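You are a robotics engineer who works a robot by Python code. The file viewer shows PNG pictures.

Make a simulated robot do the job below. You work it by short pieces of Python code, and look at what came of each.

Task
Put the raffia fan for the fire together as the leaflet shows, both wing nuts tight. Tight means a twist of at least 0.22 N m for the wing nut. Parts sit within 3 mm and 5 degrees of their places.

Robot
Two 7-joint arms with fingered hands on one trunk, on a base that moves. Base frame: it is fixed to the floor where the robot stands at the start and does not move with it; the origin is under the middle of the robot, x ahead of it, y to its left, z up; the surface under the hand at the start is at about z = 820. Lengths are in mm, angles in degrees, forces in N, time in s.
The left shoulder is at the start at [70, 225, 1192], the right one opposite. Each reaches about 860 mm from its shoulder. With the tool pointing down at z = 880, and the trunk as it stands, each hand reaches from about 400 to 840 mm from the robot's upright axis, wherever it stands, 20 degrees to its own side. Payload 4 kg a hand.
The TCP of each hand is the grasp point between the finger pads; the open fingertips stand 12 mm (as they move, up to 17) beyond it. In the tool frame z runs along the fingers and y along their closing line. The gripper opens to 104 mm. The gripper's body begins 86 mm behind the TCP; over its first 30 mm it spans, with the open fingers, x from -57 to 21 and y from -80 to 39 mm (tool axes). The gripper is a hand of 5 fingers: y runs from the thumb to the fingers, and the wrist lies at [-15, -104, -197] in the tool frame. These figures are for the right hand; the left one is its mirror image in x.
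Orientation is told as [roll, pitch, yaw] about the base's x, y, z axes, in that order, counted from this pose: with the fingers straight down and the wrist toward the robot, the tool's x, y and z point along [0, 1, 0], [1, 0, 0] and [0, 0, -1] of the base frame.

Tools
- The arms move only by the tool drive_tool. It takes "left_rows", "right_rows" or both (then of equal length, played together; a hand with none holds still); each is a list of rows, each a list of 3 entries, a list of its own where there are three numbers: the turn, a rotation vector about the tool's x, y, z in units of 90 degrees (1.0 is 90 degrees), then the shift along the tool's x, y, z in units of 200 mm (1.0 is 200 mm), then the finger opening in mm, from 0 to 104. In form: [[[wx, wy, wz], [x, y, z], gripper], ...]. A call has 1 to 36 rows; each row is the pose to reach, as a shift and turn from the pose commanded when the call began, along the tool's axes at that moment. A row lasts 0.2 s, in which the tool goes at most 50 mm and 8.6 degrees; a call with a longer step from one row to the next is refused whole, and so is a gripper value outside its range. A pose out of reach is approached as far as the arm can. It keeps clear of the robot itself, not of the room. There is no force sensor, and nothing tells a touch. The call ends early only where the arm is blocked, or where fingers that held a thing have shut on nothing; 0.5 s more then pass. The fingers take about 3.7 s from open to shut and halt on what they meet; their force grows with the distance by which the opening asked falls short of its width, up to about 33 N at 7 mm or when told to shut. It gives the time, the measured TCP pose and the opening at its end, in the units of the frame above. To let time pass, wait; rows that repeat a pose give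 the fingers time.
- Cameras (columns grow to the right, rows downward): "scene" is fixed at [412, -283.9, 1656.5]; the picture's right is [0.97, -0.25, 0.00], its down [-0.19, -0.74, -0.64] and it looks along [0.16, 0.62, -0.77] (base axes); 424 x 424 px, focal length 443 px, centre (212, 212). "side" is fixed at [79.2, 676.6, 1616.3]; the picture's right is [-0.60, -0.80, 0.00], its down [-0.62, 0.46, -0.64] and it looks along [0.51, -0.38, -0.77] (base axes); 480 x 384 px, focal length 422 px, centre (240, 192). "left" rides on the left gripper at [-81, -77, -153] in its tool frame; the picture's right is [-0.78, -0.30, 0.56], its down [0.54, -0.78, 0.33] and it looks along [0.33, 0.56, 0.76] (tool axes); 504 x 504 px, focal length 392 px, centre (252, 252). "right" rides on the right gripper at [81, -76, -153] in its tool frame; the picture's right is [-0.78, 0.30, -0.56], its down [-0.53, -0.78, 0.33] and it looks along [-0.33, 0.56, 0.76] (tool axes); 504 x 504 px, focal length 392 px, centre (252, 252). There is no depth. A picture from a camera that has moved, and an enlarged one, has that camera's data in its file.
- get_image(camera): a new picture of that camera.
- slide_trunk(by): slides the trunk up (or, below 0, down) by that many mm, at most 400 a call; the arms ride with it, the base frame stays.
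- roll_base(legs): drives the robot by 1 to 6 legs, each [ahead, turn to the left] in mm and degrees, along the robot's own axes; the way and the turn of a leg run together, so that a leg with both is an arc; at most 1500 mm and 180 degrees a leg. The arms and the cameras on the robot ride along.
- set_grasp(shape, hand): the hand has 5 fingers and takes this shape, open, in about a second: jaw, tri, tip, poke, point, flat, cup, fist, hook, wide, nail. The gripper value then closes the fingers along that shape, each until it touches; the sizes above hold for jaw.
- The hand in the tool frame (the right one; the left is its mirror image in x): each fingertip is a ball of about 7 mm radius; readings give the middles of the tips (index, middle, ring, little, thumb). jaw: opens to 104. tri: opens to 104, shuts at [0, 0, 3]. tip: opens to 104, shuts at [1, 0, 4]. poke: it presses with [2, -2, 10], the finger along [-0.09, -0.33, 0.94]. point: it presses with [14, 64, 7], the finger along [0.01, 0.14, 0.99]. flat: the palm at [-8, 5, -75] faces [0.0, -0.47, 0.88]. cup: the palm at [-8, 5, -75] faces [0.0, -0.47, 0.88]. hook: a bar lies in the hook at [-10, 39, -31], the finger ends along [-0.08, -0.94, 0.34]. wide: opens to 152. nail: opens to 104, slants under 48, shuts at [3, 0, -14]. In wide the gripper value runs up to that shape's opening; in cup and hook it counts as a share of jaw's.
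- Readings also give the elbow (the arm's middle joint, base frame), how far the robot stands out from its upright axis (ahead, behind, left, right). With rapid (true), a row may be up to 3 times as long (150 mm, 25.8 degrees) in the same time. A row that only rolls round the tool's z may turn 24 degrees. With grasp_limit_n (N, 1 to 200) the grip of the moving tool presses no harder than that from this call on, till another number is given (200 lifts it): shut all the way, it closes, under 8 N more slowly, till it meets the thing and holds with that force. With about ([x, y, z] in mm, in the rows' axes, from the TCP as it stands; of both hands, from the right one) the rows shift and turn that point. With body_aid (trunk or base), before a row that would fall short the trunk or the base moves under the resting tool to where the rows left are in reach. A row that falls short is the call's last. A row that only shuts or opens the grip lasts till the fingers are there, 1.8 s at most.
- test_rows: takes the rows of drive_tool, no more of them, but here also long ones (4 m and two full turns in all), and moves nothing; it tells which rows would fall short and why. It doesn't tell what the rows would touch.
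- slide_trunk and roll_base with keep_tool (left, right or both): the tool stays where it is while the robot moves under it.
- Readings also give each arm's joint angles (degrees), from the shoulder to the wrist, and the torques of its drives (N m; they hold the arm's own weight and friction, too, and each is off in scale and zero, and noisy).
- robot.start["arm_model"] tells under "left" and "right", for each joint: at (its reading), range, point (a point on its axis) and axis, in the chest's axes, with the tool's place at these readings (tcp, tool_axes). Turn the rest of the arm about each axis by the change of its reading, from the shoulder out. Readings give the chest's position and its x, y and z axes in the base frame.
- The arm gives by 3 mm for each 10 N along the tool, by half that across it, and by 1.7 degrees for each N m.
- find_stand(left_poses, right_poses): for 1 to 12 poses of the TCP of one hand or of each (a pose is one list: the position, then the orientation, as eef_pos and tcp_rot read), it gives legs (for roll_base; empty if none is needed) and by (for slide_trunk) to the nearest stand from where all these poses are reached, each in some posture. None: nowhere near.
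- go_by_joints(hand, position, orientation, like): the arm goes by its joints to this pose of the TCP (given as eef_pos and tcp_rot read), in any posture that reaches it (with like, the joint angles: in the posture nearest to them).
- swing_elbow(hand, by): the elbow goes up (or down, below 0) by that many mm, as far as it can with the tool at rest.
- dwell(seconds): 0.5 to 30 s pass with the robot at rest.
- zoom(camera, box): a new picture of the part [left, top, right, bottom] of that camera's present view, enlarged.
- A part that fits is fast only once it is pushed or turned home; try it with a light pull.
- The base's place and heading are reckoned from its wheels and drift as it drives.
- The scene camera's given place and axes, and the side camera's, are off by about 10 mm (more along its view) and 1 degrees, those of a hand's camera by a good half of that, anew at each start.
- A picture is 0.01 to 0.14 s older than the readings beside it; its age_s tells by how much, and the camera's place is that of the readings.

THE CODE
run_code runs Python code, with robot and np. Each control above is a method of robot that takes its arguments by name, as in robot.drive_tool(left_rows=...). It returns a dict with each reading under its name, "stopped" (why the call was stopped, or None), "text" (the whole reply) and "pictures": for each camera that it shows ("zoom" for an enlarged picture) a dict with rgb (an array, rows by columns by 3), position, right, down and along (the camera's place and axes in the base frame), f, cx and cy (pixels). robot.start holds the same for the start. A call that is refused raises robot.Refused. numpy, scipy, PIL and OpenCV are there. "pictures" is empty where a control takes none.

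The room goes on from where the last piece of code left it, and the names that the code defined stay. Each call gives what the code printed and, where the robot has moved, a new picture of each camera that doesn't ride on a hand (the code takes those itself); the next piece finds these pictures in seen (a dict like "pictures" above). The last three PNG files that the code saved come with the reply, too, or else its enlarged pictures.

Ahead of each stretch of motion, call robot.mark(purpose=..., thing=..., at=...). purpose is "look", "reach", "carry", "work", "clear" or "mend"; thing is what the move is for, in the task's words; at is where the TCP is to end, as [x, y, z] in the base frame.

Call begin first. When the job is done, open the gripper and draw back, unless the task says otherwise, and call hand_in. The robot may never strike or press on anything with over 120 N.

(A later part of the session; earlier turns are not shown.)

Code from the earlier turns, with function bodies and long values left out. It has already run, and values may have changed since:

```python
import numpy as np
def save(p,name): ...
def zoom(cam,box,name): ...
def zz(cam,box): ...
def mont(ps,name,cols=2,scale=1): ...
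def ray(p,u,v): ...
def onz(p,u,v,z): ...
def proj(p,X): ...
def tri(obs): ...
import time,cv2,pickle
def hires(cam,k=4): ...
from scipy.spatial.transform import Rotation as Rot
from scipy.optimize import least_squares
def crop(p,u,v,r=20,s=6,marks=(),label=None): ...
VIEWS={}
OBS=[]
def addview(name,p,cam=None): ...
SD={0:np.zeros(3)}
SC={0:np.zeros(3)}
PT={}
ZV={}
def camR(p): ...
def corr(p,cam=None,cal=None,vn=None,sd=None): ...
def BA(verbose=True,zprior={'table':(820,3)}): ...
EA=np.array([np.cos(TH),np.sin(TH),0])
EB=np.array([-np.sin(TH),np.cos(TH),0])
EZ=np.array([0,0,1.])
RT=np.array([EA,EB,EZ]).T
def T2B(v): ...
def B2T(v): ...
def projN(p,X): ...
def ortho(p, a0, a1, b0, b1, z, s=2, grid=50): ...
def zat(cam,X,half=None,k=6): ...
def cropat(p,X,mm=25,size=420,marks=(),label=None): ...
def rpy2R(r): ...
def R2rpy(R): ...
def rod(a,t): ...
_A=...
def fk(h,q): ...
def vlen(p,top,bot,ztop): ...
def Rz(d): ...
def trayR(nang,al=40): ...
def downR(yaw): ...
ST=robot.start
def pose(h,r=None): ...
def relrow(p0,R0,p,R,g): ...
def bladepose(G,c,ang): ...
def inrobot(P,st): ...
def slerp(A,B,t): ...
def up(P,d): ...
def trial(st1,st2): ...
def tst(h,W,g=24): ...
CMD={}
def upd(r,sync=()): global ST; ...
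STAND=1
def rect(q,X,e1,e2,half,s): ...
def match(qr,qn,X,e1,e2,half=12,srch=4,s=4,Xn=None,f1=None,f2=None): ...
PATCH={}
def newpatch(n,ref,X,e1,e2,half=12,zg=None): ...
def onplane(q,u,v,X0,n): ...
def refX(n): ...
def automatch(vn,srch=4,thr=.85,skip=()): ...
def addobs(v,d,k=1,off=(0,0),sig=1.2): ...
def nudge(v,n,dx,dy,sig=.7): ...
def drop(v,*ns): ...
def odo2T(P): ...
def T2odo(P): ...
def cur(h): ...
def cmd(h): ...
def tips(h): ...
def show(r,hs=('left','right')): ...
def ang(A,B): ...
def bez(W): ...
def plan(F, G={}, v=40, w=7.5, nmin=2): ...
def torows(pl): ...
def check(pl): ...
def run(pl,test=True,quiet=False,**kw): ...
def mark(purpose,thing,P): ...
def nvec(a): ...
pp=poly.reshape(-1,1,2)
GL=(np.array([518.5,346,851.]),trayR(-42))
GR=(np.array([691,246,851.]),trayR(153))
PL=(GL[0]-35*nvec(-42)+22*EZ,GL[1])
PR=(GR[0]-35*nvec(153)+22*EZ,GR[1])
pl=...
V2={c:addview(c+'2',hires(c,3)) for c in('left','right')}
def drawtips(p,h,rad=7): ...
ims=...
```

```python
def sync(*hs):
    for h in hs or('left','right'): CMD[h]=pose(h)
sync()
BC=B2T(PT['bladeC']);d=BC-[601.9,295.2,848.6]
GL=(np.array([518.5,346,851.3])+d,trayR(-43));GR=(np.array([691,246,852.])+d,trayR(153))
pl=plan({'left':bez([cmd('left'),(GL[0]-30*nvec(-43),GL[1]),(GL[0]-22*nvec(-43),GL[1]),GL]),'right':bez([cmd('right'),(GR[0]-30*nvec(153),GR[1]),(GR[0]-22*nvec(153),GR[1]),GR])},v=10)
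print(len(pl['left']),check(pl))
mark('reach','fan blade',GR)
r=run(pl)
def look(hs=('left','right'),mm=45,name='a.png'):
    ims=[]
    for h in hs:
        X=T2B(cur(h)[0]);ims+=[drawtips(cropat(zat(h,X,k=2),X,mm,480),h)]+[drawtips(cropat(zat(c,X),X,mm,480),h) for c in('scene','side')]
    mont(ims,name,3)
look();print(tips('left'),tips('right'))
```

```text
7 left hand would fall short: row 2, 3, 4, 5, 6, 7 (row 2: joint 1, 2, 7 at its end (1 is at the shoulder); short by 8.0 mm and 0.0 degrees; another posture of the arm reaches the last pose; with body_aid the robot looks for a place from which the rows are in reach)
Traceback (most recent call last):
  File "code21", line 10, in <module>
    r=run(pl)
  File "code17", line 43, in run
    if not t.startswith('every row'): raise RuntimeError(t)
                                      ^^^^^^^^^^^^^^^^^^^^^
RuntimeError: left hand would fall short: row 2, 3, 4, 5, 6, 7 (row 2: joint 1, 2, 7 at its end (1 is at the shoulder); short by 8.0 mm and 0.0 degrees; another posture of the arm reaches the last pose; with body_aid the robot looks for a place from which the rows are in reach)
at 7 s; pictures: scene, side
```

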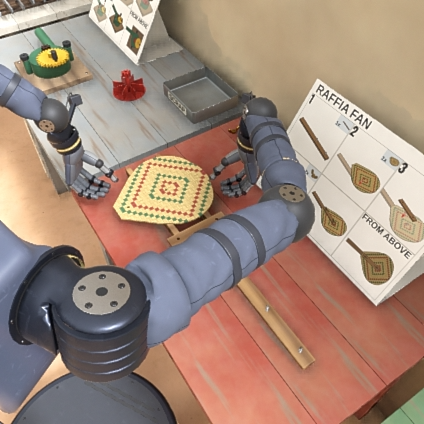

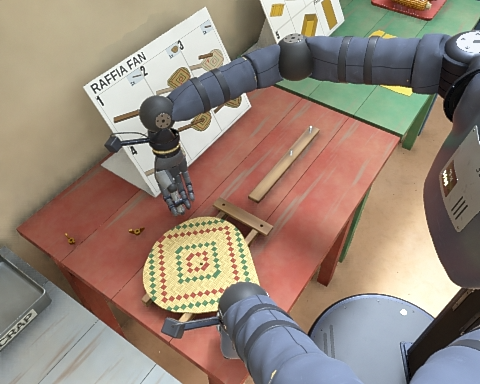

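```python
def chest(r=None):
    r=r or ST;return np.array(r['chest position']),np.array(r['chest axes']).T
def toChest(P,dz=0):
    c,A=chest();p,R=T2odo(P);return A.T@(p-c-dz*EZ),A.T@R
def jac(h,q):
    p,R,ps,ax=fk(h,q);return p,R,ps,np.vstack([np.cross(ax,p-ps).T/300,ax.T])
def ik(h,Pc,q0,it=40):
    q=np.array(q0,float)
    for _ in range(it):
        p,R,ps,J=jac(h,q);e=np.concatenate([(Pc[0]-p)/300,Rot.from_matrix(Pc[1]@R.T).as_rotvec()])
        if np.linalg.norm(e)<1e-5: break
        dq=J.T@np.linalg.solve(J@J.T+1e-4*np.eye(6),e);q+=np.degrees(dq*min(1,.3/np.abs(dq).max()))
    return q,np.linalg.norm(e)
def margin(h,q): r=_A[h][5];return np.minimum(q-r[:,0],r[:,1]-q).min()
def selfm(h,Pc,q0,n=14,step=10):
    q0,_=ik(h,Pc,q0);out=[]
    for sg in(1,-1):
        q=q0.copy();prev=None;L=[]
        for i in range(n*3):
            nv=np.linalg.svd(jac(h,q)[3])[2][-1]
            nv=nv*sg*np.sign(nv[np.abs(nv).argmax()]) if prev is None else nv*np.sign(nv@prev);prev=nv
            q,e=ik(h,Pc,q+nv*step/3)
            if i%3==2: L.append(q)
        out=L[::-1]+[q0] if sg==1 else out+L
    return out
for q in selfm('left',toChest(GL),ST['left_joint angles'],20,18): print(q,'m %.0f'%margin('left',q),'elbow',fk('left',q)[2][3])
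for na in(-46,-50,-55,-60):
    G=(GL[0],trayR(na));print(na,check(plan({'left':bez([cmd('left'),(G[0]-30*nvec(-43),G[1]),(G[0]-22*nvec(-43),G[1]),G])},v=10))[:160])
```

```text
[-135.5  234.3  235.5  105.9  -53.3  -97.9   63.9] m -88 elbow [ 222.3  -33.4 -138.9]
[-143.9  229.9  223.4  105.9  -47.5 -103.5   68.6] m -83 elbow [ 213.2  -18.6 -171.5]
[-150.6  223.9  212.3  105.9  -40.2 -109.    74.6] m -85 elbow [ 204.8    3.6 -205.1]
[-155.5  216.8  202.6  105.9  -31.6 -114.    81.9] m -89 elbow [ 198.3   33.3 -236.7]
[-158.5  209.1  194.3  105.9  -21.8 -117.9   90.5] m -93 elbow [ 194.4   68.8 -263.3]
[-160.2  201.1  187.   105.9  -11.3 -120.3   99.9] m -94 elbow [ 193.3  108.  -283.4]
[-160.7  193.2  180.3  105.9   -0.4 -121.2  109.7] m -95 elbow [ 195.   149.6 -296.4]
[-160.3  185.2  173.8  105.9   10.6 -120.4  119.5] m -94 elbow [ 199.5  192.8 -302.2]
[-158.9  177.1  167.1  105.9   21.3 -118.   129. ] m -93 elbow [ 206.7  236.9 -300.5]
[-156.5  169.   159.9  105.9   31.5 -114.   138. ] m -91 elbow [ 216.8  280.9 -290.6]
[-152.8  161.1  151.9  105.9   40.8 -108.6  146. ] m -87 elbow [ 229.5  322.9 -272.1]
[-147.7  153.7  142.7  105.9   49.1 -102.   152.8] m -82 elbow [ 244.2  360.2 -245.8]
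[-141.1  147.4  132.5  105.9   56.3  -94.8  158.3] m -75 elbow [ 259.9  390.3 -213.7]
[-133.1  142.5  121.3  105.9   62.4  -87.4  162.7] m -67 elbow [ 275.5  412.1 -178.3]
[-124.3  139.2  109.4  105.9   67.6  -80.1  166.1] m -58 elbow [ 290.3  426.  -141.9]
[-114.8  137.5   97.2  105.9   72.3  -72.9  168.8] m -49 elbow [ 304.   432.8 -105.3]
[-105.1  137.4   84.8  105.9   76.8  -65.6  171. ] m -39 elbow [316.9 433.3 -68.5]
[-95.6 138.8  72.5 105.9  81.4 -58.1 172.6] m -30 elbow [329.  427.5 -31.3]
[-86.6 141.9  60.6 105.9  86.4 -50.1 173.7] m -21 elbow [340.2 414.8   6.5]
[-78.5 146.5  49.2 105.9  92.2 -41.6 173.8] m -12 elbow [350.2 394.2  44. ]
[-71.7 152.5  39.  105.9  99.6 -32.8 172.3] m -6 elbow [358.1 365.9  79. ]
[-66.8 159.   30.4 105.9 109.3 -24.6 167.9] m -12 elbow [363.1 333.3 107.3]
[-63.7 164.7  24.3 105.9 121.3 -18.5 160.1] m -18 elbow [365.1 304.  125.7]
[-62.  168.8  20.3 105.9 134.3 -14.8 150. ] m -22 elbow [365.5 282.  136.4]
[-60.9 171.8  17.5 105.9 147.5 -12.6 138.8] m -25 elbow [365.2 265.6 142.7]
[-60.2 174.3  15.3 105.9 160.8 -11.4 127.2] m -27 elbow [364.7 252.3 146.9]
[-59.6 176.4  13.4 105.9 174.  -10.9 115.4] m -29 elbow [364.  240.6 150. ]
[-59.2 178.5  11.7 105.9 187.3 -11.  103.5] m -32 elbow [363.1 229.2 152.4]
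[-58.8 180.7   9.9 105.9 200.5 -11.5  91.7] m -37 elbow [362.  217.2 154.4]
[-58.4 183.3   7.8 105.9 213.8 -12.8  80.1] m -50 elbow [360.5 203.1 156. ]
[-58.  186.6   5.1 105.9 227.1 -15.1  68.9] m -63 elbow [358.1 185.1 156.9]
[-57.7 191.3   1.3 105.9 240.1 -19.1  58.9] m -76 elbow [354.  159.9 156. ]
[-57.9 198.   -4.2 105.9 252.1 -25.6  51.3] m -88 elbow [346.6 124.4 150.2]
[-59.2 206.4 -11.7 105.9 261.9 -34.4  47.3] m -98 elbow [335.1  81.6 135.6]
[-62.2 215.2 -20.7 105.9 269.6 -44.1  46.1] m -106 elbow [320.5  40.3 111.4]
[-67.2 223.2 -31.1 105.9 275.7 -53.4  46.7] m -112 elbow [304.7   6.6  80.5]
[-74.1 229.6 -42.7 105.9 280.9 -61.8  48.1] m -117 elbow [289.5 -17.6  47.4]
[-82.6 234.2 -55.2 105.9 285.3 -69.   50. ] m -121 elbow [276.  -33.1  15.2]
[-92.2 237.1 -68.  105.9 289.2 -75.2  52. ] m -125 elbow [264.2 -42.1 -14.8]
[-102.3  238.6  -81.1  105.9  292.8  -80.7   54.2] m -129 elbow [253.7 -46.4 -43. ]
[-112.5  238.8  -94.3  105.9  296.5  -85.9   56.5] m -132 elbow [244.  -47.  -70.6]
-46 left hand would fall short: row 2, 3, 4, 5, 6, 7 (row 2: joint 1, 2 at its end (1 is at the shoulder); short by 8.0 mm and 1.0 degrees; another posture of the a
-50 left hand would fall short: row 2, 3, 4, 5, 6, 7 (row 2: joint 1, 2 at its end (1 is at the shoulder); short by 8.0 mm and 2.0 degrees; another posture of the a
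-55 left hand would fall short: row 2, 3, 4, 5, 6, 7 (row 2: joint 1, 2 at its end (1 is at the shoulder); short by 8.0 mm and 3.0 degrees; another posture of the a
-60 left hand would fall short: row 2, 3, 4, 5, 6, 7 (row 2: joint 1, 2 at its end (1 is at the shoulder); short by 8.0 mm and 5.0 degrees; another posture of the a
at 7 s; pictures: scene, side
```

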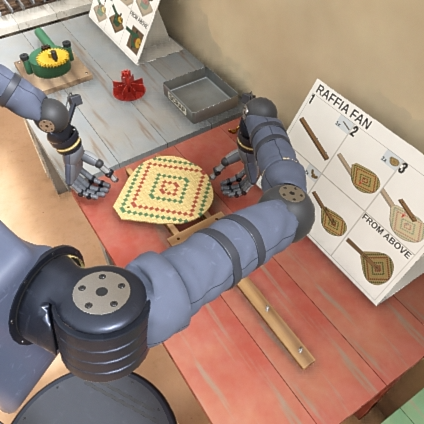

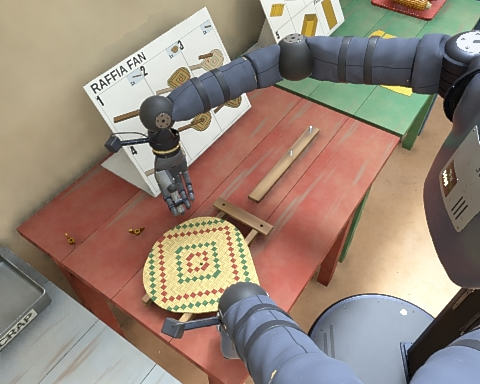

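```python
def bestm(h,Pc,q0,n=5):
    L=selfm(h,Pc,q0,n,10);m=[margin(h,q) for q in L];i=int(np.argmax(m));return round(m[i]),L[i]
bs=odo2T((np.array(ST['robot x, y, heading'][:2]+[0.]),np.eye(3)))[0];print(bs)
def inch(P,hd,dz): p,R=inrobot(P,(bs[0],bs[1],hd));return p-(1191.8+dz)*EZ,R
FC=np.array([621.1,-208.6,846.4])
for dz in(-60,-120,-180):
    print('dz',dz)
    for h,G in(('left',GL),('right',GR)):
        q0=ST[h+'_joint angles']
        m,q=bestm(h,inch(G,31,dz),q0);print(' ',h,'pick',m,q)
        for hd in(-20,-32,-44):
            qq=q
            for t in(.33,.66,1): qq,_=ik(h,slerp(inch(G,31,dz),inch(bladepose(G,FC,-90),hd,dz),t),qq)
            print(' ',h,'place',hd,*bestm(h,inch(bladepose(G,FC,-90),hd,dz),qq))
```

```text
[139.6  11.2   0. ]
dz -60
  left pick -2 [-68.3 146.4  47.5 109.  102.  -43.7 170.1]
  left place -20 -11 [-76.5 156.9  54.2  82.  122.2 -57.3 110.5]
  left place -32 2 [-63.7 145.4  35.2  94.9 129.  -46.3 110.2]
  left place -44 15 [-50.7 131.4  18.9 105.5 125.8 -41.7 112.6]
  right pick 40 [  90.2   23.4 -105.6   63.   -69.3   75.1  -86.5]
  right place -20 39 [  88.    49.5 -100.7  104.5  -88.    67.   -29.3]
  right place -32 46 [ 86.6  31.  -98.5  92.6 -85.9  69.2 -34.9]
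  right place -44 36 [ 80.9  13.1 -90.1  78.8 -89.6  76.5 -42.4]
dz -120
  left pick 3 [-61.4 144.4  50.4 110.6 109.1 -49.9 167.2]
  left place -20 -8 [-74.  153.7  62.1  83.6 120.  -66.2 113.4]
  left place -32 6 [-59.6 140.7  42.4  96.5 126.1 -56.4 113.9]
  left place -44 21 [-44.5 125.2  25.7 107.1 122.  -54.5 117. ]
  right pick 36 [  99.    23.4 -110.6   64.8  -61.8   77.3  -86.4]
  right place -20 38 [ 101.4   49.3 -107.5  106.   -78.7   68.1  -29.7]
  right place -32 43 [  98.1   30.9 -103.8   94.1  -76.1   69.2  -35.2]
  right place -44 37 [ 91.1  13.5 -94.3  80.4 -79.7  76.3 -41.6]
dz -180
  left pick 5 [-59.8 140.6  59.9 110.1 112.  -61.  166.7]
  left place -20 -5 [-71.2 152.2  68.7  83.1 120.1 -74.5 115. ]
  left place -32 9 [-56.7 137.7  49.8  96.  125.5 -66.4 116.2]
  left place -44 24 [-41.6 120.4  35.3 106.6 120.7 -67.4 120.3]
  right pick 32 [ 104.3   23.4 -109.    64.3  -59.4   83.   -85.7]
  right place -20 38 [ 107.1   49.5 -104.2  105.5  -73.3   74.7  -29.8]
  right place -32 40 [ 103.5   31.1 -100.8   93.6  -71.2   74.9  -35.3]
  right place -44 36 [100.7  13.1 -97.6  79.9 -70.1  77.2 -42.5]
at 7 s; pictures: none, as the robot has not moved
```

```python
def fromChest(p):
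    c,A=chest();return odo2T((A@p+c,np.eye(3)))[0]
qn=[39,33,-47.5,106,56,-95,158]
for q in selfm('left',toChest(GL),qn,5,15): print(q,'m %.0f'%margin('left',q),'elbow',fromChest(fk('left',q)[2][3]))
def jpath(h,q0,q1):
    a=fk(h,q0)[0];b=fk(h,q1)[0]
    for t in np.linspace(0,1,9):
        p,R,ps,_=fk(h,q0+(q1-q0)*t);u=np.clip((p-a)@(b-a)/((b-a)@(b-a)+1e-9),0,1)
        print('  ',fromChest(p),'dev %.0f'%np.linalg.norm(p-a-u*(b-a)),'cam',fromChest(p+R@[-81 if h=='left' else 81,-77,-153]),'wr',fromChest(ps[5]),'el',fromChest(ps[3]))
E=(GL[0]-45*nvec(-43)+90*EZ,GL[1]);qe,_=ik('left',toChest(E),qn)
for S in((cur('left')[0]+[0,0,90],GL[1]),(np.array([400,440,980.]),trayR(-55))):
    qs,_=ik('left',toChest(S),ST['left_joint angles']);print(qs,qe);jpath('left',qs,qe)
```

```text
[  20.8    1.4  -11.6  105.9   19.4 -118.6  127.4] m -4 elbow [199.3 314.7 890.3]
[  22.5    8.2  -17.5  105.9   28.1 -115.6  135. ] m -1 elbow [187.2 350.3 896.8]
[  25.1   14.9  -23.9  105.9   36.2 -111.5  142. ] m 3 elbow [177.1 386.2 909.1]
[  28.7   21.4  -31.   105.9   43.7 -106.6  148.3] m 8 elbow [169.6 421.  927.3]
[  33.3   27.4  -38.8  105.9   50.3 -100.9  153.7] m 14 elbow [165.2 453.1 950.6]
[ 38.9  32.6 -47.5 105.9  56.2 -94.9 158.3] m 14 elbow [163.9 480.9 977.7]
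[ 45.4  36.8 -56.7 105.9  61.4 -88.7 162. ] m 10 elbow [ 165.4  503.8 1007. ]
[ 52.6  39.8 -66.5 105.9  65.9 -82.6 165.1] m 7 elbow [ 169.4  521.5 1037.3]
[ 60.4  41.8 -76.6 105.9  70.  -76.5 167.6] m 4 elbow [ 175.4  534.5 1067.8]
[ 68.3  42.6 -86.8 105.9  73.8 -70.5 169.6] m 2 elbow [ 183.2  543.2 1098.3]
[ 76.4  42.4 -97.1 105.9  77.6 -64.4 171.3] m 1 elbow [ 192.7  547.9 1129. ]
[-55.2 141.2  40.9 115.3 110.7 -44.8 163.5] [  44.1   38.9  -39.5  114.3   67.5 -105.   160.9]
   [490.7 367.7 961.6] dev 0 cam [ 496.5  473.1 1118.9] wr [ 419.1  414.  1168.4] el [ 179.4  526.4 1330.9]
   [446.6 487.1 992.3] dev 130 cam [ 431.4  570.7 1161.6] wr [ 367.1  491.9 1201.4] el [  91.4  538.8 1336.6]
   [ 386.8  563.6 1003.4] dev 224 cam [ 357.   636.6 1175.7] wr [ 307.6  546.2 1212. ] el [  13.2  541.5 1311.1]
   [337.  597.4 988.6] dev 274 cam [ 297.4  671.9 1158.3] wr [ 259.6  577.3 1197.6] el [ -42.5  539.1 1259. ]
   [316.8 594.6 956.2] dev 280 cam [ 272.2  680.  1119.3] wr [ 238.8  587.  1165.8] el [ -66.5  535.4 1190.5]
   [332.6 563.5 923. ] dev 245 cam [ 289.6  664.2 1077.7] wr [ 252.6  576.8 1131.6] el [ -54.5  532.2 1118.8]
   [377.1 512.  905.1] dev 180 cam [ 344.6  625.9 1053. ] wr [ 297.1  546.6 1111.2] el [  -8.4  529.2 1058.2]
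   [434.8 447.2 910.8] dev 94 cam [ 420.5  564.8 1058.6] wr [ 358.6  495.2 1115.6] el [  64.3  523.5 1020.3]
   [489.5 375.6 939.1] dev 0 cam [ 495.3  481.  1096.4] wr [ 417.9  421.9 1145.9] el [ 152.   511.1 1012.3]
[-45.1 119.4  33.9 118.4 111.7 -58.1 134.7] [  44.1   38.9  -39.5  114.3   67.5 -105.   160.9]
   [400. 440. 980.] dev 0 cam [ 427.5  541.9 1137.3] wr [ 339.5  500.2 1186.8] el [  55.4  552.2 1301.2]
   [363.6 500.6 983.5] dev 71 cam [ 373.5  599.3 1144.9] wr [ 294.8  540.6 1192.6] el [  -3.6  548.  1278.8]
   [332.4 534.4 973.7] dev 116 cam [ 327.5  634.9 1134.2] wr [ 258.4  565.5 1182.5] el [ -46.3  541.4 1238.2]
   [317.1 543.9 953.1] dev 136 cam [ 301.4  650.1 1109.3] wr [ 239.5  576.1 1160.5] el [ -67.4  534.9 1185.5]
   [323.4 533.4 929.2] dev 131 cam [ 302.1  647.2 1079.2] wr [ 243.7  573.3 1134.5] el [ -63.9  529.9 1128.5]
   [350.8 507.3 910.8] dev 108 cam [ 330.   628.  1055.4] wr [ 270.8  557.2 1113.8] el [ -36.   526.5 1075.8]
   [393.2 469.7 904.9] dev 81 cam [ 379.   593.6 1047.6] wr [ 315.6  527.1 1106.8] el [  13.3  523.8 1035.3]
   [442.2 424.6 914.5] dev 48 cam [ 438.2  544.4 1061.3] wr [ 368.4  482.2 1117.8] el [  78.4  519.6 1012.9]
   [489.5 375.6 939.1] dev 0 cam [ 495.3  481.  1096.4] wr [ 417.9  421.9 1145.9] el [ 152.   511.1 1012.3]
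at 7 s; pictures: none, as the robot has not moved
```

```python
S=(np.array([395,450,990.]),trayR(-56));E=(GL[0]-45*nvec(-43)+95*EZ,GL[1])
mark('mend','fan blade',E)
r=run(plan({'left':bez([cmd('left'),(cmd('left')[0]+[-25,25,70],cmd('left')[1]),S])}))
def goj(h,P,like=None):
    p,R=T2odo(P);kw={} if like is None else {'like':[float(x) for x in like]}
    r=upd(robot.go_by_joints(hand=h,position=p.tolist(),orientation=R2rpy(R).tolist(),**kw));CMD[h]=(p,R);show(r,(h,));return r
r=goj('left',E,[41,35,-35,114,63,-107,157])
```

```text
t 8.9 stopped None chest z 1192.5
left T [395.3 448.3 993.3] rpy [  0.1  50.  123.9] err [ 0.3 -1.7  3.3] [-0.   0.1 -0.2] gap 25.7 q [-44.2, 117.4, 35.5, 117.4, 112.6, -61.8, 132.0] elb [  43.2  556.  1298.8]
   tips [[-5.9, 19.9, 4.3], [11.0, 19.9, 4.2], [27.1, 20.4, -0.5], [42.4, 22.4, -12.3], [0.1, -21.4, 2.8]] tq [9.66, 6.87, 5.62, -1.43, 0.43, 0.13, -0.09]
t 12.2 stopped None chest z 1191.1
left T [490.7 375.5 943.3] rpy [ -0.2  49.9 137. ] err [ 1.2 -0.1 -0.8] [ 0.2 -0.   0.2] gap 25.7 q [41.2, 34.7, -34.0, 114.5, 64.1, -110.4, 159.5] elb [157.6 498.5 993.9]
   tips [[-5.9, 19.9, 4.3], [11.0, 19.9, 4.2], [27.1, 20.4, -0.5], [42.4, 22.4, -12.3], [0.1, -21.4, 2.8]] tq [12.93, 2.73, 3.87, 3.37, 0.18, 0.25, -0.08]
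at 12 s; pictures: scene, side
```

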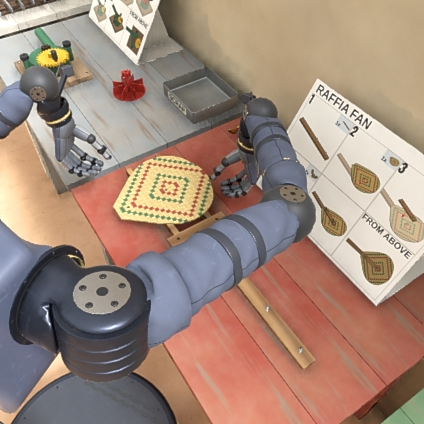

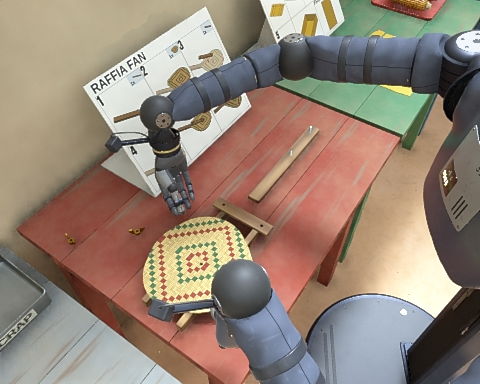

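```python
def chain(*fs):
    def f(t):
        i=min(int(t*len(fs)),len(fs)-1);return fs[i](t*len(fs)-i)
    return f
def sh(P,d): return (P[0]+np.array(d,float),P[1])
nl,nr=nvec(-43),nvec(153)
fl=chain(bez([cmd('left'),sh(GL,-42*nl),sh(GL,-40*nl),sh(GL,-24*nl)]),bez([sh(GL,-24*nl),GL]))
fr=chain(bez([cmd('right'),sh(GR,-34*nr),sh(GR,-32*nr),sh(GR,-24*nr)]),bez([sh(GR,-24*nr),GR]))
pl=plan({'left':fl,'right':fr},v=13)
print(len(pl['left']),check(pl))
mark('reach','fan blade',GR)
r=run(pl)
def look(hs=('left','right'),mm=45,name='a.png'):
    ims=[]
    for h in hs:
        X=T2B(cur(h)[0]);ims+=[drawtips(cropat(zat(h,X,k=2),X,mm,480),h)]+[drawtips(cropat(zat(c,X),X,mm,480),h) for c in('scene','side')]
    mont(ims,name,3)
look();print(tips('left'),tips('right'))
```

```text
12 every row is in reach
t 15.0 stopped None chest z 1191.2
left T [521.8 344.7 849.8] rpy [ -0.1  49.9 137.1] err [-0.6 -0.2  0.7] [0.1 0.  0.2] gap 26.0 q [36.1, 29.9, -43.3, 106.2, 53.1, -98.2, 156.8] elb [162.5 468.6 962.9]
   tips [[-5.9, 19.9, 4.3], [11.0, 19.9, 4.2], [27.1, 20.4, -0.5], [42.4, 22.4, -12.3], [0.1, -21.4, 2.8]] tq [10.89, 2.02, 3.33, 4.24, 0.24, 0.43, -0.08]
right T [693.1 243.6 849.7] rpy [  0.1  49.7 -26.7] err [-1.9 -1.2 -0.1] [-0.1 -0.3  0.2] gap 25.3 q [74.7, 22.8, -86.7, 59.9, -88.1, 79.7, -87.1] elb [ 630.7  -82.4 1109.1]
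   tips [[6.0, 20.7, 4.6], [-11.8, 18.6, 3.3], [-27.1, 21.5, 0.7], [-43.8, 21.5, -12.7], [-0.9, -20.7, 2.6]] tq [17.37, -0.71, 5.14, 1.7, 0.19, -0.18, 0.18]
[[518.9 355.5 831.8]
 [507.3 343.1 831.9]
 [493.5 334.  834.5]
 [475.5 329.8 840.5]
 [533.4 333.8 864.4]] [[704.6 244.6 830.9]
 [696.2 228.8 833.4]
 [692.8 213.4 832.8]
 [694.4 193.9 841.5]
 [678.9 249.7 863.8]]
at 15 s; pictures: scene, side, a.png
```

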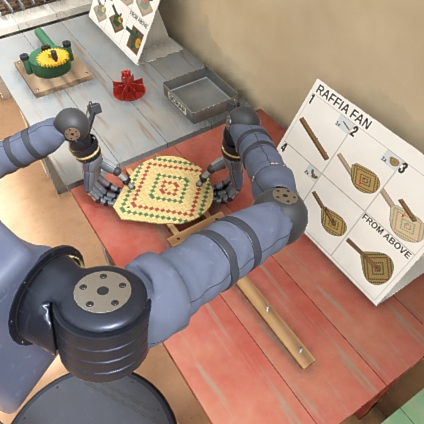

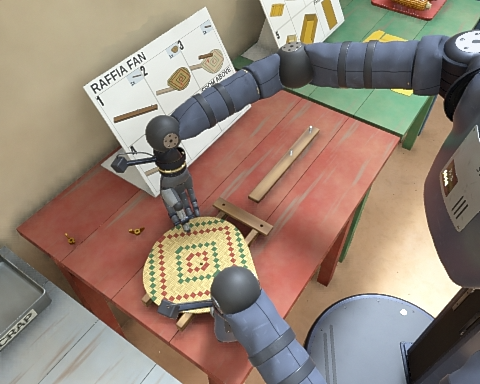

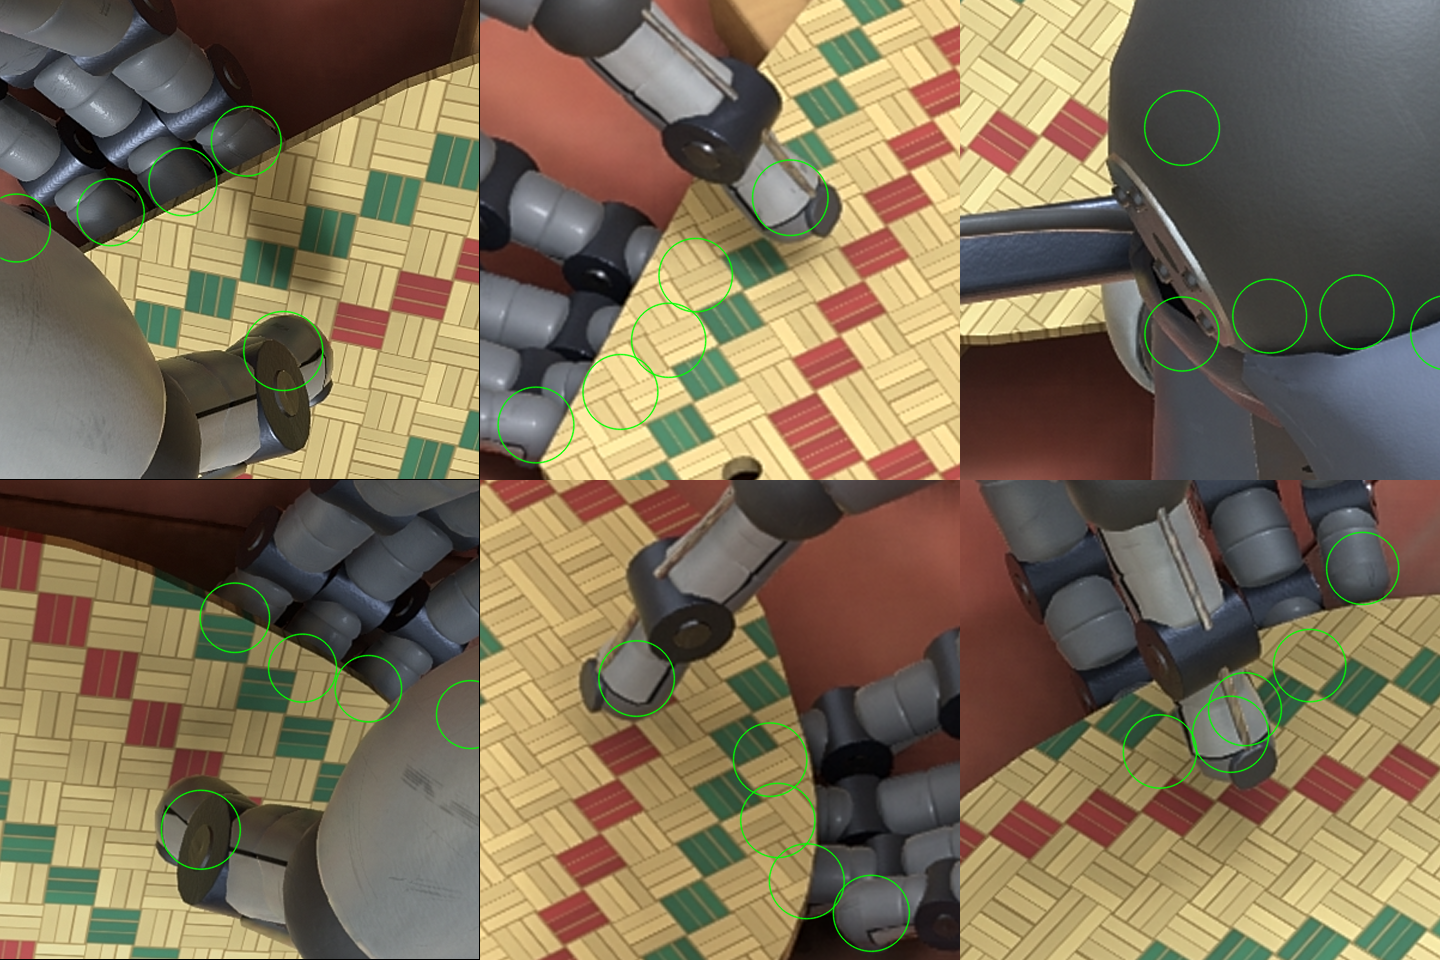

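```python
mark('reach','fan blade',GR)
r=run({'left':[(cmd('left'),0)],'right':[(cmd('right'),0)]},test=False,grasp_limit_n=6)
look();print(tips('left'),tips('right'));print(r['text'][:200])
```

```text
t 16.7 stopped None chest z 1191.1
left T [522.7 343.8 847.5] rpy [ -0.1  50.2 137. ] err [ 0.2 -1.1 -1.6] [-0.1 -0.2  0.1] gap 3.8 q [35.8, 30.0, -43.2, 106.3, 53.1, -97.8, 156.7] elb [162.2 467.4 962.1]
   tips [[-6.4, 8.5, 5.2], [10.3, 7.2, 3.2], [27.0, 8.2, 1.0], [42.1, 16.1, -11.9], [-0.5, -12.4, 2.4]] tq [11.41, 1.83, 4.19, 4.91, 0.32, 0.44, -0.16]
right T [692.7 243.4 848.6] rpy [  0.2  50.2 -26.7] err [-2.3 -1.4 -1.2] [0.2 0.1 0.2] gap 5.3 q [74.5, 22.8, -86.6, 59.7, -87.7, 79.6, -87.3] elb [ 627.5  -83.7 1110.4]
   tips [[6.6, 10.2, 4.2], [-10.9, 8.7, 4.0], [-27.5, 10.1, 0.2], [-41.5, 16.0, -12.3], [-0.4, -10.4, 2.6]] tq [18.55, 0.15, 6.34, 1.78, 0.19, -0.24, 0.15]
[[526.  349.4 837.6]
 [514.1 337.7 839.9]
 [501.  327.  840.5]
 [479.8 326.2 842.7]
 [530.2 337.5 855.5]] [[698.6 247.9 838.1]
 [690.  232.6 839.3]
 [685.9 216.1 840.7]
 [691.5 197.5 844.1]
 [684.8 247.  854.9]]
t: 16.7
left_eef_pos: [383.9, 492.5, 847.5]
left_tcp_rot: [-0.1, 50.2, 155.6]
left_finger_gap: 3.8
left_shape: jaw
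left_fingertips: [[-6.4, 8.5, 5.2], [10.3, 7.2, 3.2], [27.0, 8.2, 1.0], [42.1, 16.1,
at 17 s; pictures: scene, side, a.png
```

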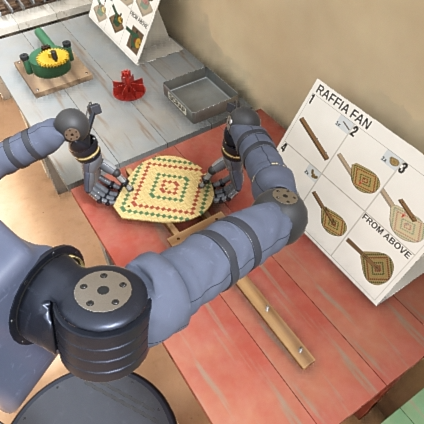

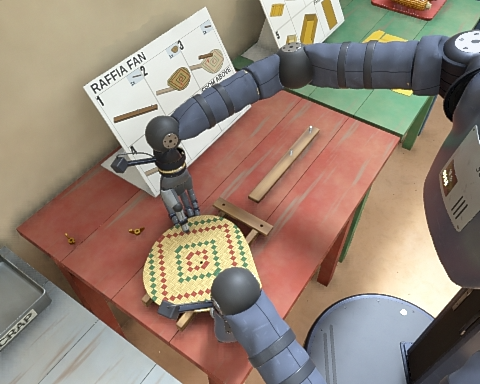

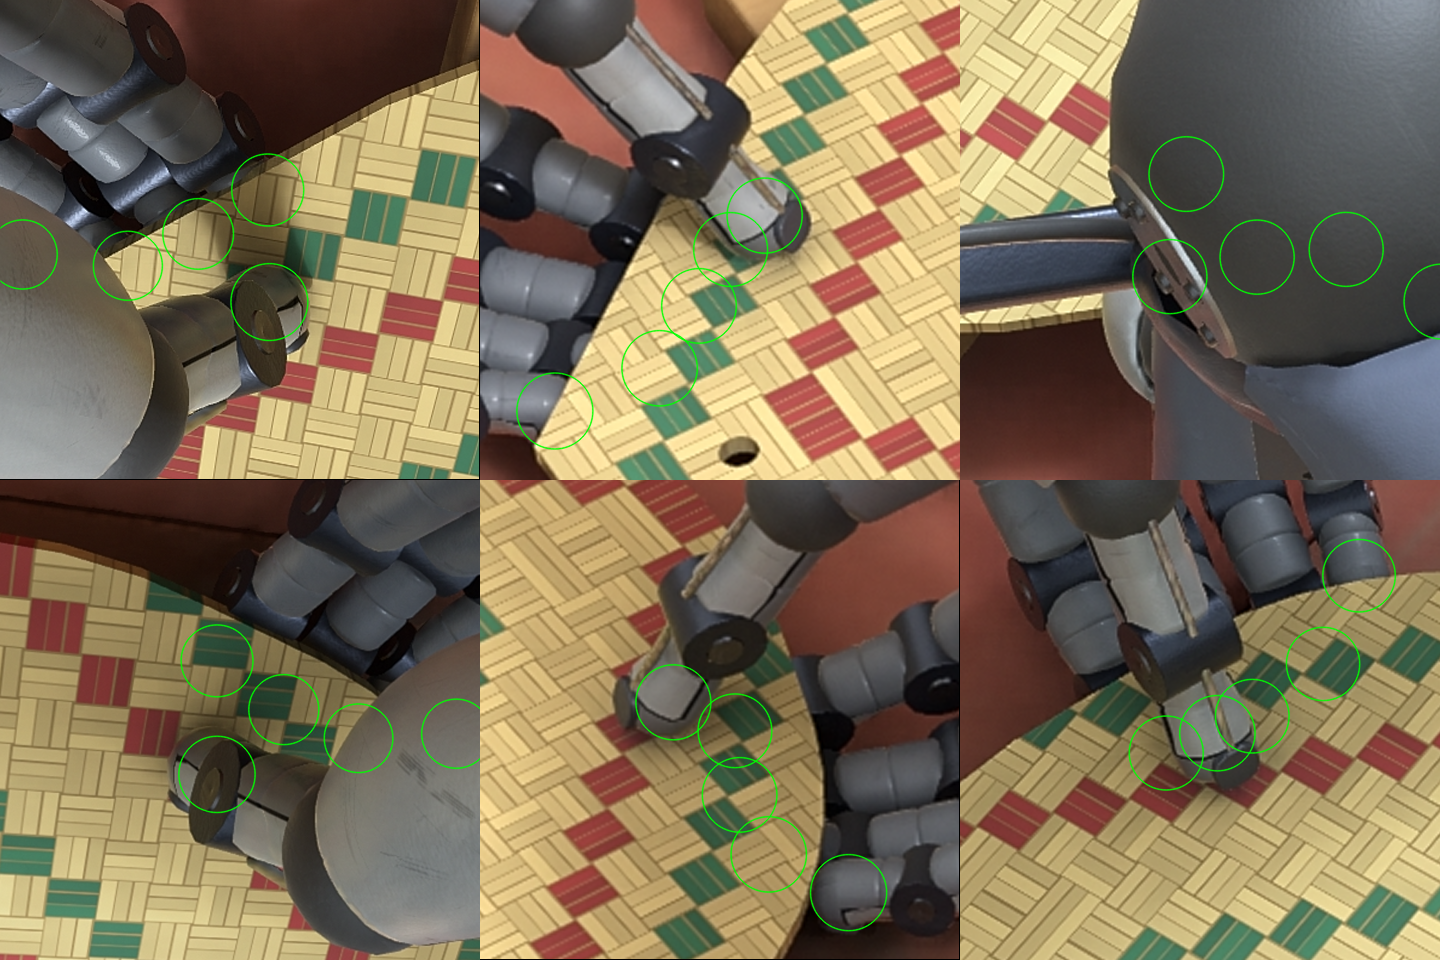

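```python
for n in list(PATCH):
    if n[0]=='B': PATCH.pop(n)
BREF=corr(VIEWS['side0']);BC0=PT['bladeC'].copy();BE1=PT['bladeC']-PT['bladeN'];HD=np.linalg.norm(BE1);BE1/=HD;BE1[2]=0;BE2=np.cross(EZ,BE1)
BG=[(a,b) for a in range(-120,120,22) for b in range(-110,111,22) if cv2.pointPolygonTest(pp,(601.9+a,295.3+b),True)>15]
def bladefit(views,P0,srchs=(4.5,3,1.5),thr=.8):
    # P0: table-frame pose of the centre hole (top face); x axis from the narrow hole to the centre hole
    p,R=T2B(P0[0]),RT@P0[1];qs=[corr(v) for v in views]
    for sr in srchs:
        ob=[]
        for k,q in enumerate(qs):
            for a,b in BG:
                m=match(BREF,q,BC0+a*BE1+b*BE2,BE1,BE2,11,sr,3,p+R@[a,b,0],R[:,0],R[:,1])
                if m and m[1]>thr: ob.append((k,a,b,m[0]))
        def res(x):
            Rn=Rot.from_rotvec(x[:3]).as_matrix()@R
            return np.concatenate([(proj(qs[k],p+x[3:]+Rn@[a,b,0])-uv)*np.linalg.norm(p-qs[k]['position'])/qs[k]['f'] for k,a,b,uv in ob])
        so=least_squares(res,np.zeros(6),loss='cauchy',f_scale=.4,x_scale=[.01]*3+[1]*3);R=Rot.from_rotvec(so.x[:3]).as_matrix()@R;p=p+so.x[3:]
    P=(B2T(p),RT.T@R)
    print('blade n',[sum(o[0]==k for o in ob) for k in range(len(qs))],'med %.2f'%np.median(np.abs(so.fun)),'C',P[0],'N',P[0]+P[1]@[-HD,0,0],'rpy',Rot.from_matrix(P[1]).as_euler('xyz',degrees=True));return P
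BP=bladefit([zat(c,BC0,k=3.5) for c in('scene','side')],(BC+[0,0,2],np.eye(3)))
```

```text
blade n [61, 50] med 0.02 C [606.3 293.1 850.5] N [501.5 290.6 852.2] rpy [-0.9  1.   1.3]
at 17 s; pictures: 213_zoom.png, 214_zoom.png
```

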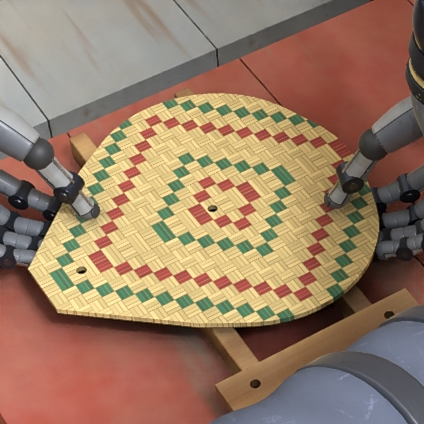

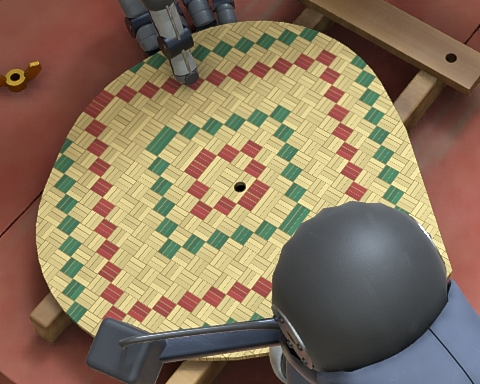

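```python
def mul(A,B): return (A[0]+A[1]@B[0],A[1]@B[1])
def inv(A): return (-A[1].T@A[0],A[1].T)
def carryF(O0,path,hs=('left','right')):
    return {h:(lambda t,G=mul(inv(O0),cmd(h)):mul(path(t),G)) for h in hs}
S1T=B2T(PT['stud1']);S2T=B2T(PT['stud2']);HY=np.degrees(np.arctan2(*(S2T-S1T)[1::-1]));print(HY,HD,np.linalg.norm(S2T-S1T))
turn=-53
tgt=(bs+Rz(-turn)@(np.array([S2T[0],S2T[1],912])-bs),Rz(HY-turn))
pl=plan(carryF(BP,bez([BP,sh(BP,[0,0,55]),sh(BP,[0,0,62]),tgt])),v=18,w=4.5)
print(len(pl['left']),check(pl))
mark('carry','fan blade',mul((np.array([S2T[0],S2T[1],846]),Rz(HY)),mul(inv(BP),cmd('right'))))
r=run(pl)
BP=bladefit([zat(c,T2B(tgt[0]),k=3.2) for c in('scene','side')],tgt)
print(tgt[0],HY-turn)
```

```text
-90.00655675150286 104.81374445712768 104.44880685284507
13 every row is in reach
t 19.8 stopped None chest z 1191.4
left T [571.4 356.  909.6] rpy [-1.9 49.8 97.5] err [ 0.  -0.2 -0.5] [0.2 0.1 0.3] gap 3.6 q [56.1, 25.0, -50.0, 84.8, 67.5, -101.7, 114.2] elb [ 240.9  484.7 1031.8]
   tips [[-6.4, 8.5, 5.2], [10.3, 7.2, 3.2], [27.2, 9.5, 0.7], [42.1, 16.1, -11.9], [1.1, -12.1, 2.5]] tq [17.23, 0.26, 5.31, 4.2, 0.24, 0.15, -0.13]
right T [642.6 171.7 912.2] rpy [  2.   49.4 -63.6] err [-2.   1.   0.2] [-0.1 -0.1  0.2] gap 4.0 q [77.7, 47.2, -87.0, 105.1, -95.2, 74.7, -26.9] elb [ 628.3 -219.4 1141.8]
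   tips [[6.8, 8.3, 4.0], [-11.7, 6.9, 4.4], [-27.5, 10.1, 0.2], [-41.5, 16.0, -12.3], [-0.4, -10.4, 2.6]] tq [14.11, 1.51, 7.31, 1.75, 0.03, -0.3, 0.11]
blade n [59, 49] med 0.05 C [605.2 263.8 912.3] N [522.2 327.9 911.9] rpy [ -0.4  -0.2 -37.7]
[605.  263.5 912. ] -37.006556751502856
at 20 s; pictures: scene, side, 218_zoom.png, 219_zoom.png
```

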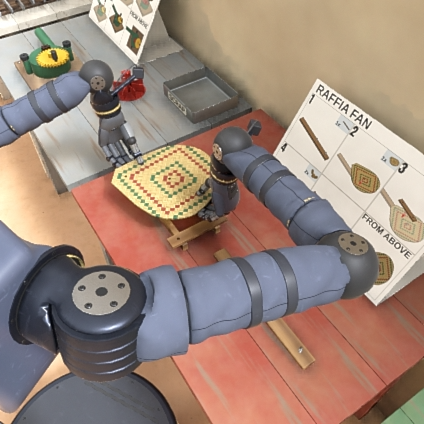

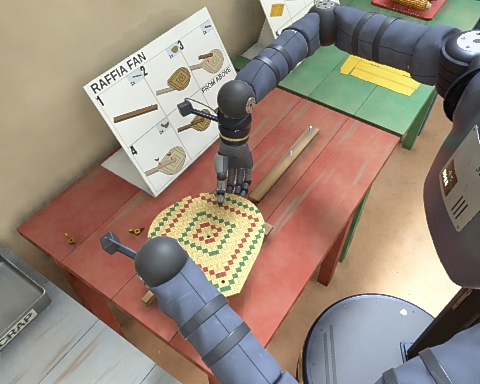

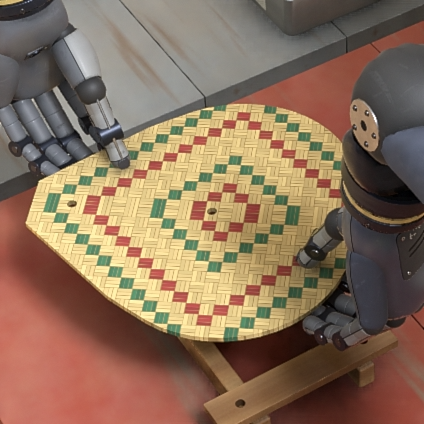

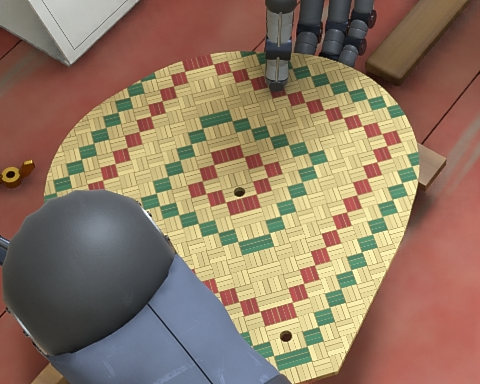

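```python
def bladeobs(tag,views,P,srch=3,nmax=9,thr=.88):
    p,R=T2B(P[0]),RT@P[1];M={}
    for v in views:
        q=corr(v)
        for a,b in BG:
            m=match(BREF,q,BC0+a*BE1+b*BE2,BE1,BE2,11,srch,3,p+R@[a,b,0],R[:,0],R[:,1])
            if m and m[1]>thr: M.setdefault((a,b),{})[v['name']]=m[0]
    keep=set()
    for v in views:
        if v['cam'] in('left','right'):
            c=[k for k in M if v['name'] in M[k] and len(M[k])>=2];sel=c[:1]
            while c and len(sel)<min(nmax,len(c)): sel.append(max(c,key=lambda k:min(np.hypot(k[0]-s[0],k[1]-s[1]) for s in sel)))
            keep|=set(sel)
    for k in keep:
        n='%s_%d_%d'%(tag,*k);PT[n]=p+R@[k[0],k[1],0]
        for vn,uv in M[k].items(): OBS.append((vn,n,*uv,.4))
    print({v['name']:sum(v['name'] in M[k] for k in keep) for v in views})
V3=[addview(c+'3',zat(c,T2B(BP[0]),k=3.2)) for c in('scene','side')]+[addview(c+'3',hires(c,2)) for c in('left','right')]
bladeobs('b3',V3,BP,nmax=6);automatch('right3');BA()
GB={h:mul(inv(cur(h)),BP) for h in('left','right')}
def rollbase(legs,**kw):
    global STAND
    b0=ST['robot x, y, heading'];off={h:mul(inv(pose(h)),CMD[h]) for h in CMD}
    r=upd(robot.roll_base(legs=legs,**kw));b1=r['robot x, y, heading']
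    for h in CMD: CMD[h]=mul(pose(h),off[h])
    s=SD[STAND].copy();STAND+=1;SC[STAND]=np.array(b1[:2]+[0.]);SD[STAND]=s;show(r);print(b1);return r
r=rollbase([[0,turn]])
BP=mul(cur('left'),GB['left'])
V4=[addview(c+'4',zat(c,T2B(BP[0]),k=2.6 if c=='scene' else 4)) for c in('scene','side')]+[addview(c+'4',hires(c,2)) for c in('left','right')]
mont(V4[2:],'a.png',2,.7);mont(V4[:2],'b.png',2)
```

```text
{'scene3': 10, 'side3': 8, 'left3': 6, 'right3': 6}
right3 []
left0 35 rms 0.15 max lB1 0.5 ([0.0, -0.06, 0.0], array([ 0.3, -0.1,  0.4]))
left1 2 rms 0.15 max gp1 0.2 ([-0.04, 0.03, -0.02], array([-0.1, -0.2, -0.2]))
left2 9 rms 0.48 max tL1 1.4 ([-0.02, -0.03, 0.01], array([0.2, 0.1, 0. ]))
left3 6 rms 0.05 max b3_12_0 0.1 ([0.01, 0.02, -0.0], array([-0.3, -0.1, -0.3]))
right0 17 rms 0.19 max stud2 0.4 ([0.02, -0.02, 0.01], array([-0.3,  0.2,  0.1]))
right1 30 rms 0.54 max bladeN 1.8 ([-0.01, -0.02, 0.01], array([0.1, 0.3, 0.1]))
right2 8 rms 0.08 max bladeC 0.2 ([-0.03, -0.05, 0.01], array([ 0.3, -0.5, -0.4]))
right3 6 rms 0.02 max b3_34_-44 0.0 ([0.03, 0.02, -0.01], array([-0.2,  0.4,  0.2]))
scene0 60 rms 0.24 max tBL 0.9 
scene3 10 rms 0.09 max b3_12_0 0.1 
side0 64 rms 0.25 max lBR 0.7 
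side3 8 rms 0.11 max b3_12_0 0.2 
scene [-0.35, -0.22, 0.37] [  1.1  -2.3 -12.3]
side [0.1, 0.05, -0.1] [ 2.8  0.4 -8.2]
left [-0.36, -0.23, 0.23] [ 1.2 -4.5  9.7]
right [0.8, 0.52, -0.1] [ 0.9 -2.5  8.1]
{'bat': 850.2, 'blade': 846.3, 'g': 798.8, 'lb': 831.4, 'lm': 944.8, 'nut': 828.1, 'stud': 852.1, 'table': 819.3} {1: (array([2.2, 0.7]), -0.09)}
t 22.8 stopped None chest z 1191.4
left T [ 675.3 -120.   910.4] rpy [-2.  50.2 44.5] err [-0.1 -0.1 -0.5] [ 0.2 -0.1  0.3] gap 3.1 q [56.1, 25.0, -49.8, 84.6, 67.8, -101.7, 113.6] elb [ 574.3  216.2 1034. ]
   tips [[-7.6, 7.3, 4.6], [10.3, 7.2, 3.2], [26.5, 9.3, 0.2], [42.1, 16.1, -11.9], [0.6, -12.3, 2.9]] tq [16.95, 0.84, 4.53, 3.55, 0.29, 0.09, -0.14]
right T [ 571.6 -289.7  910.1] rpy [   1.9   49.6 -116.2] err [-0.4  2.2  0.2] [-0.2  0.   0.2] gap 4.4 q [77.5, 47.3, -86.9, 105.1, -95.2, 74.4, -27.1] elb [ 253.3 -517.5 1144. ]
   tips [[6.8, 8.3, 4.0], [-11.7, 6.9, 4.4], [-26.8, 9.2, -0.1], [-41.5, 16.0, -12.3], [-0.2, -11.7, 3.2]] tq [14.85, 0.79, 7.26, 1.6, -0.07, -0.29, 0.21]
[126.3, 54.6, -3.2]
at 23 s; pictures: scene, side, a.png, b.png
```

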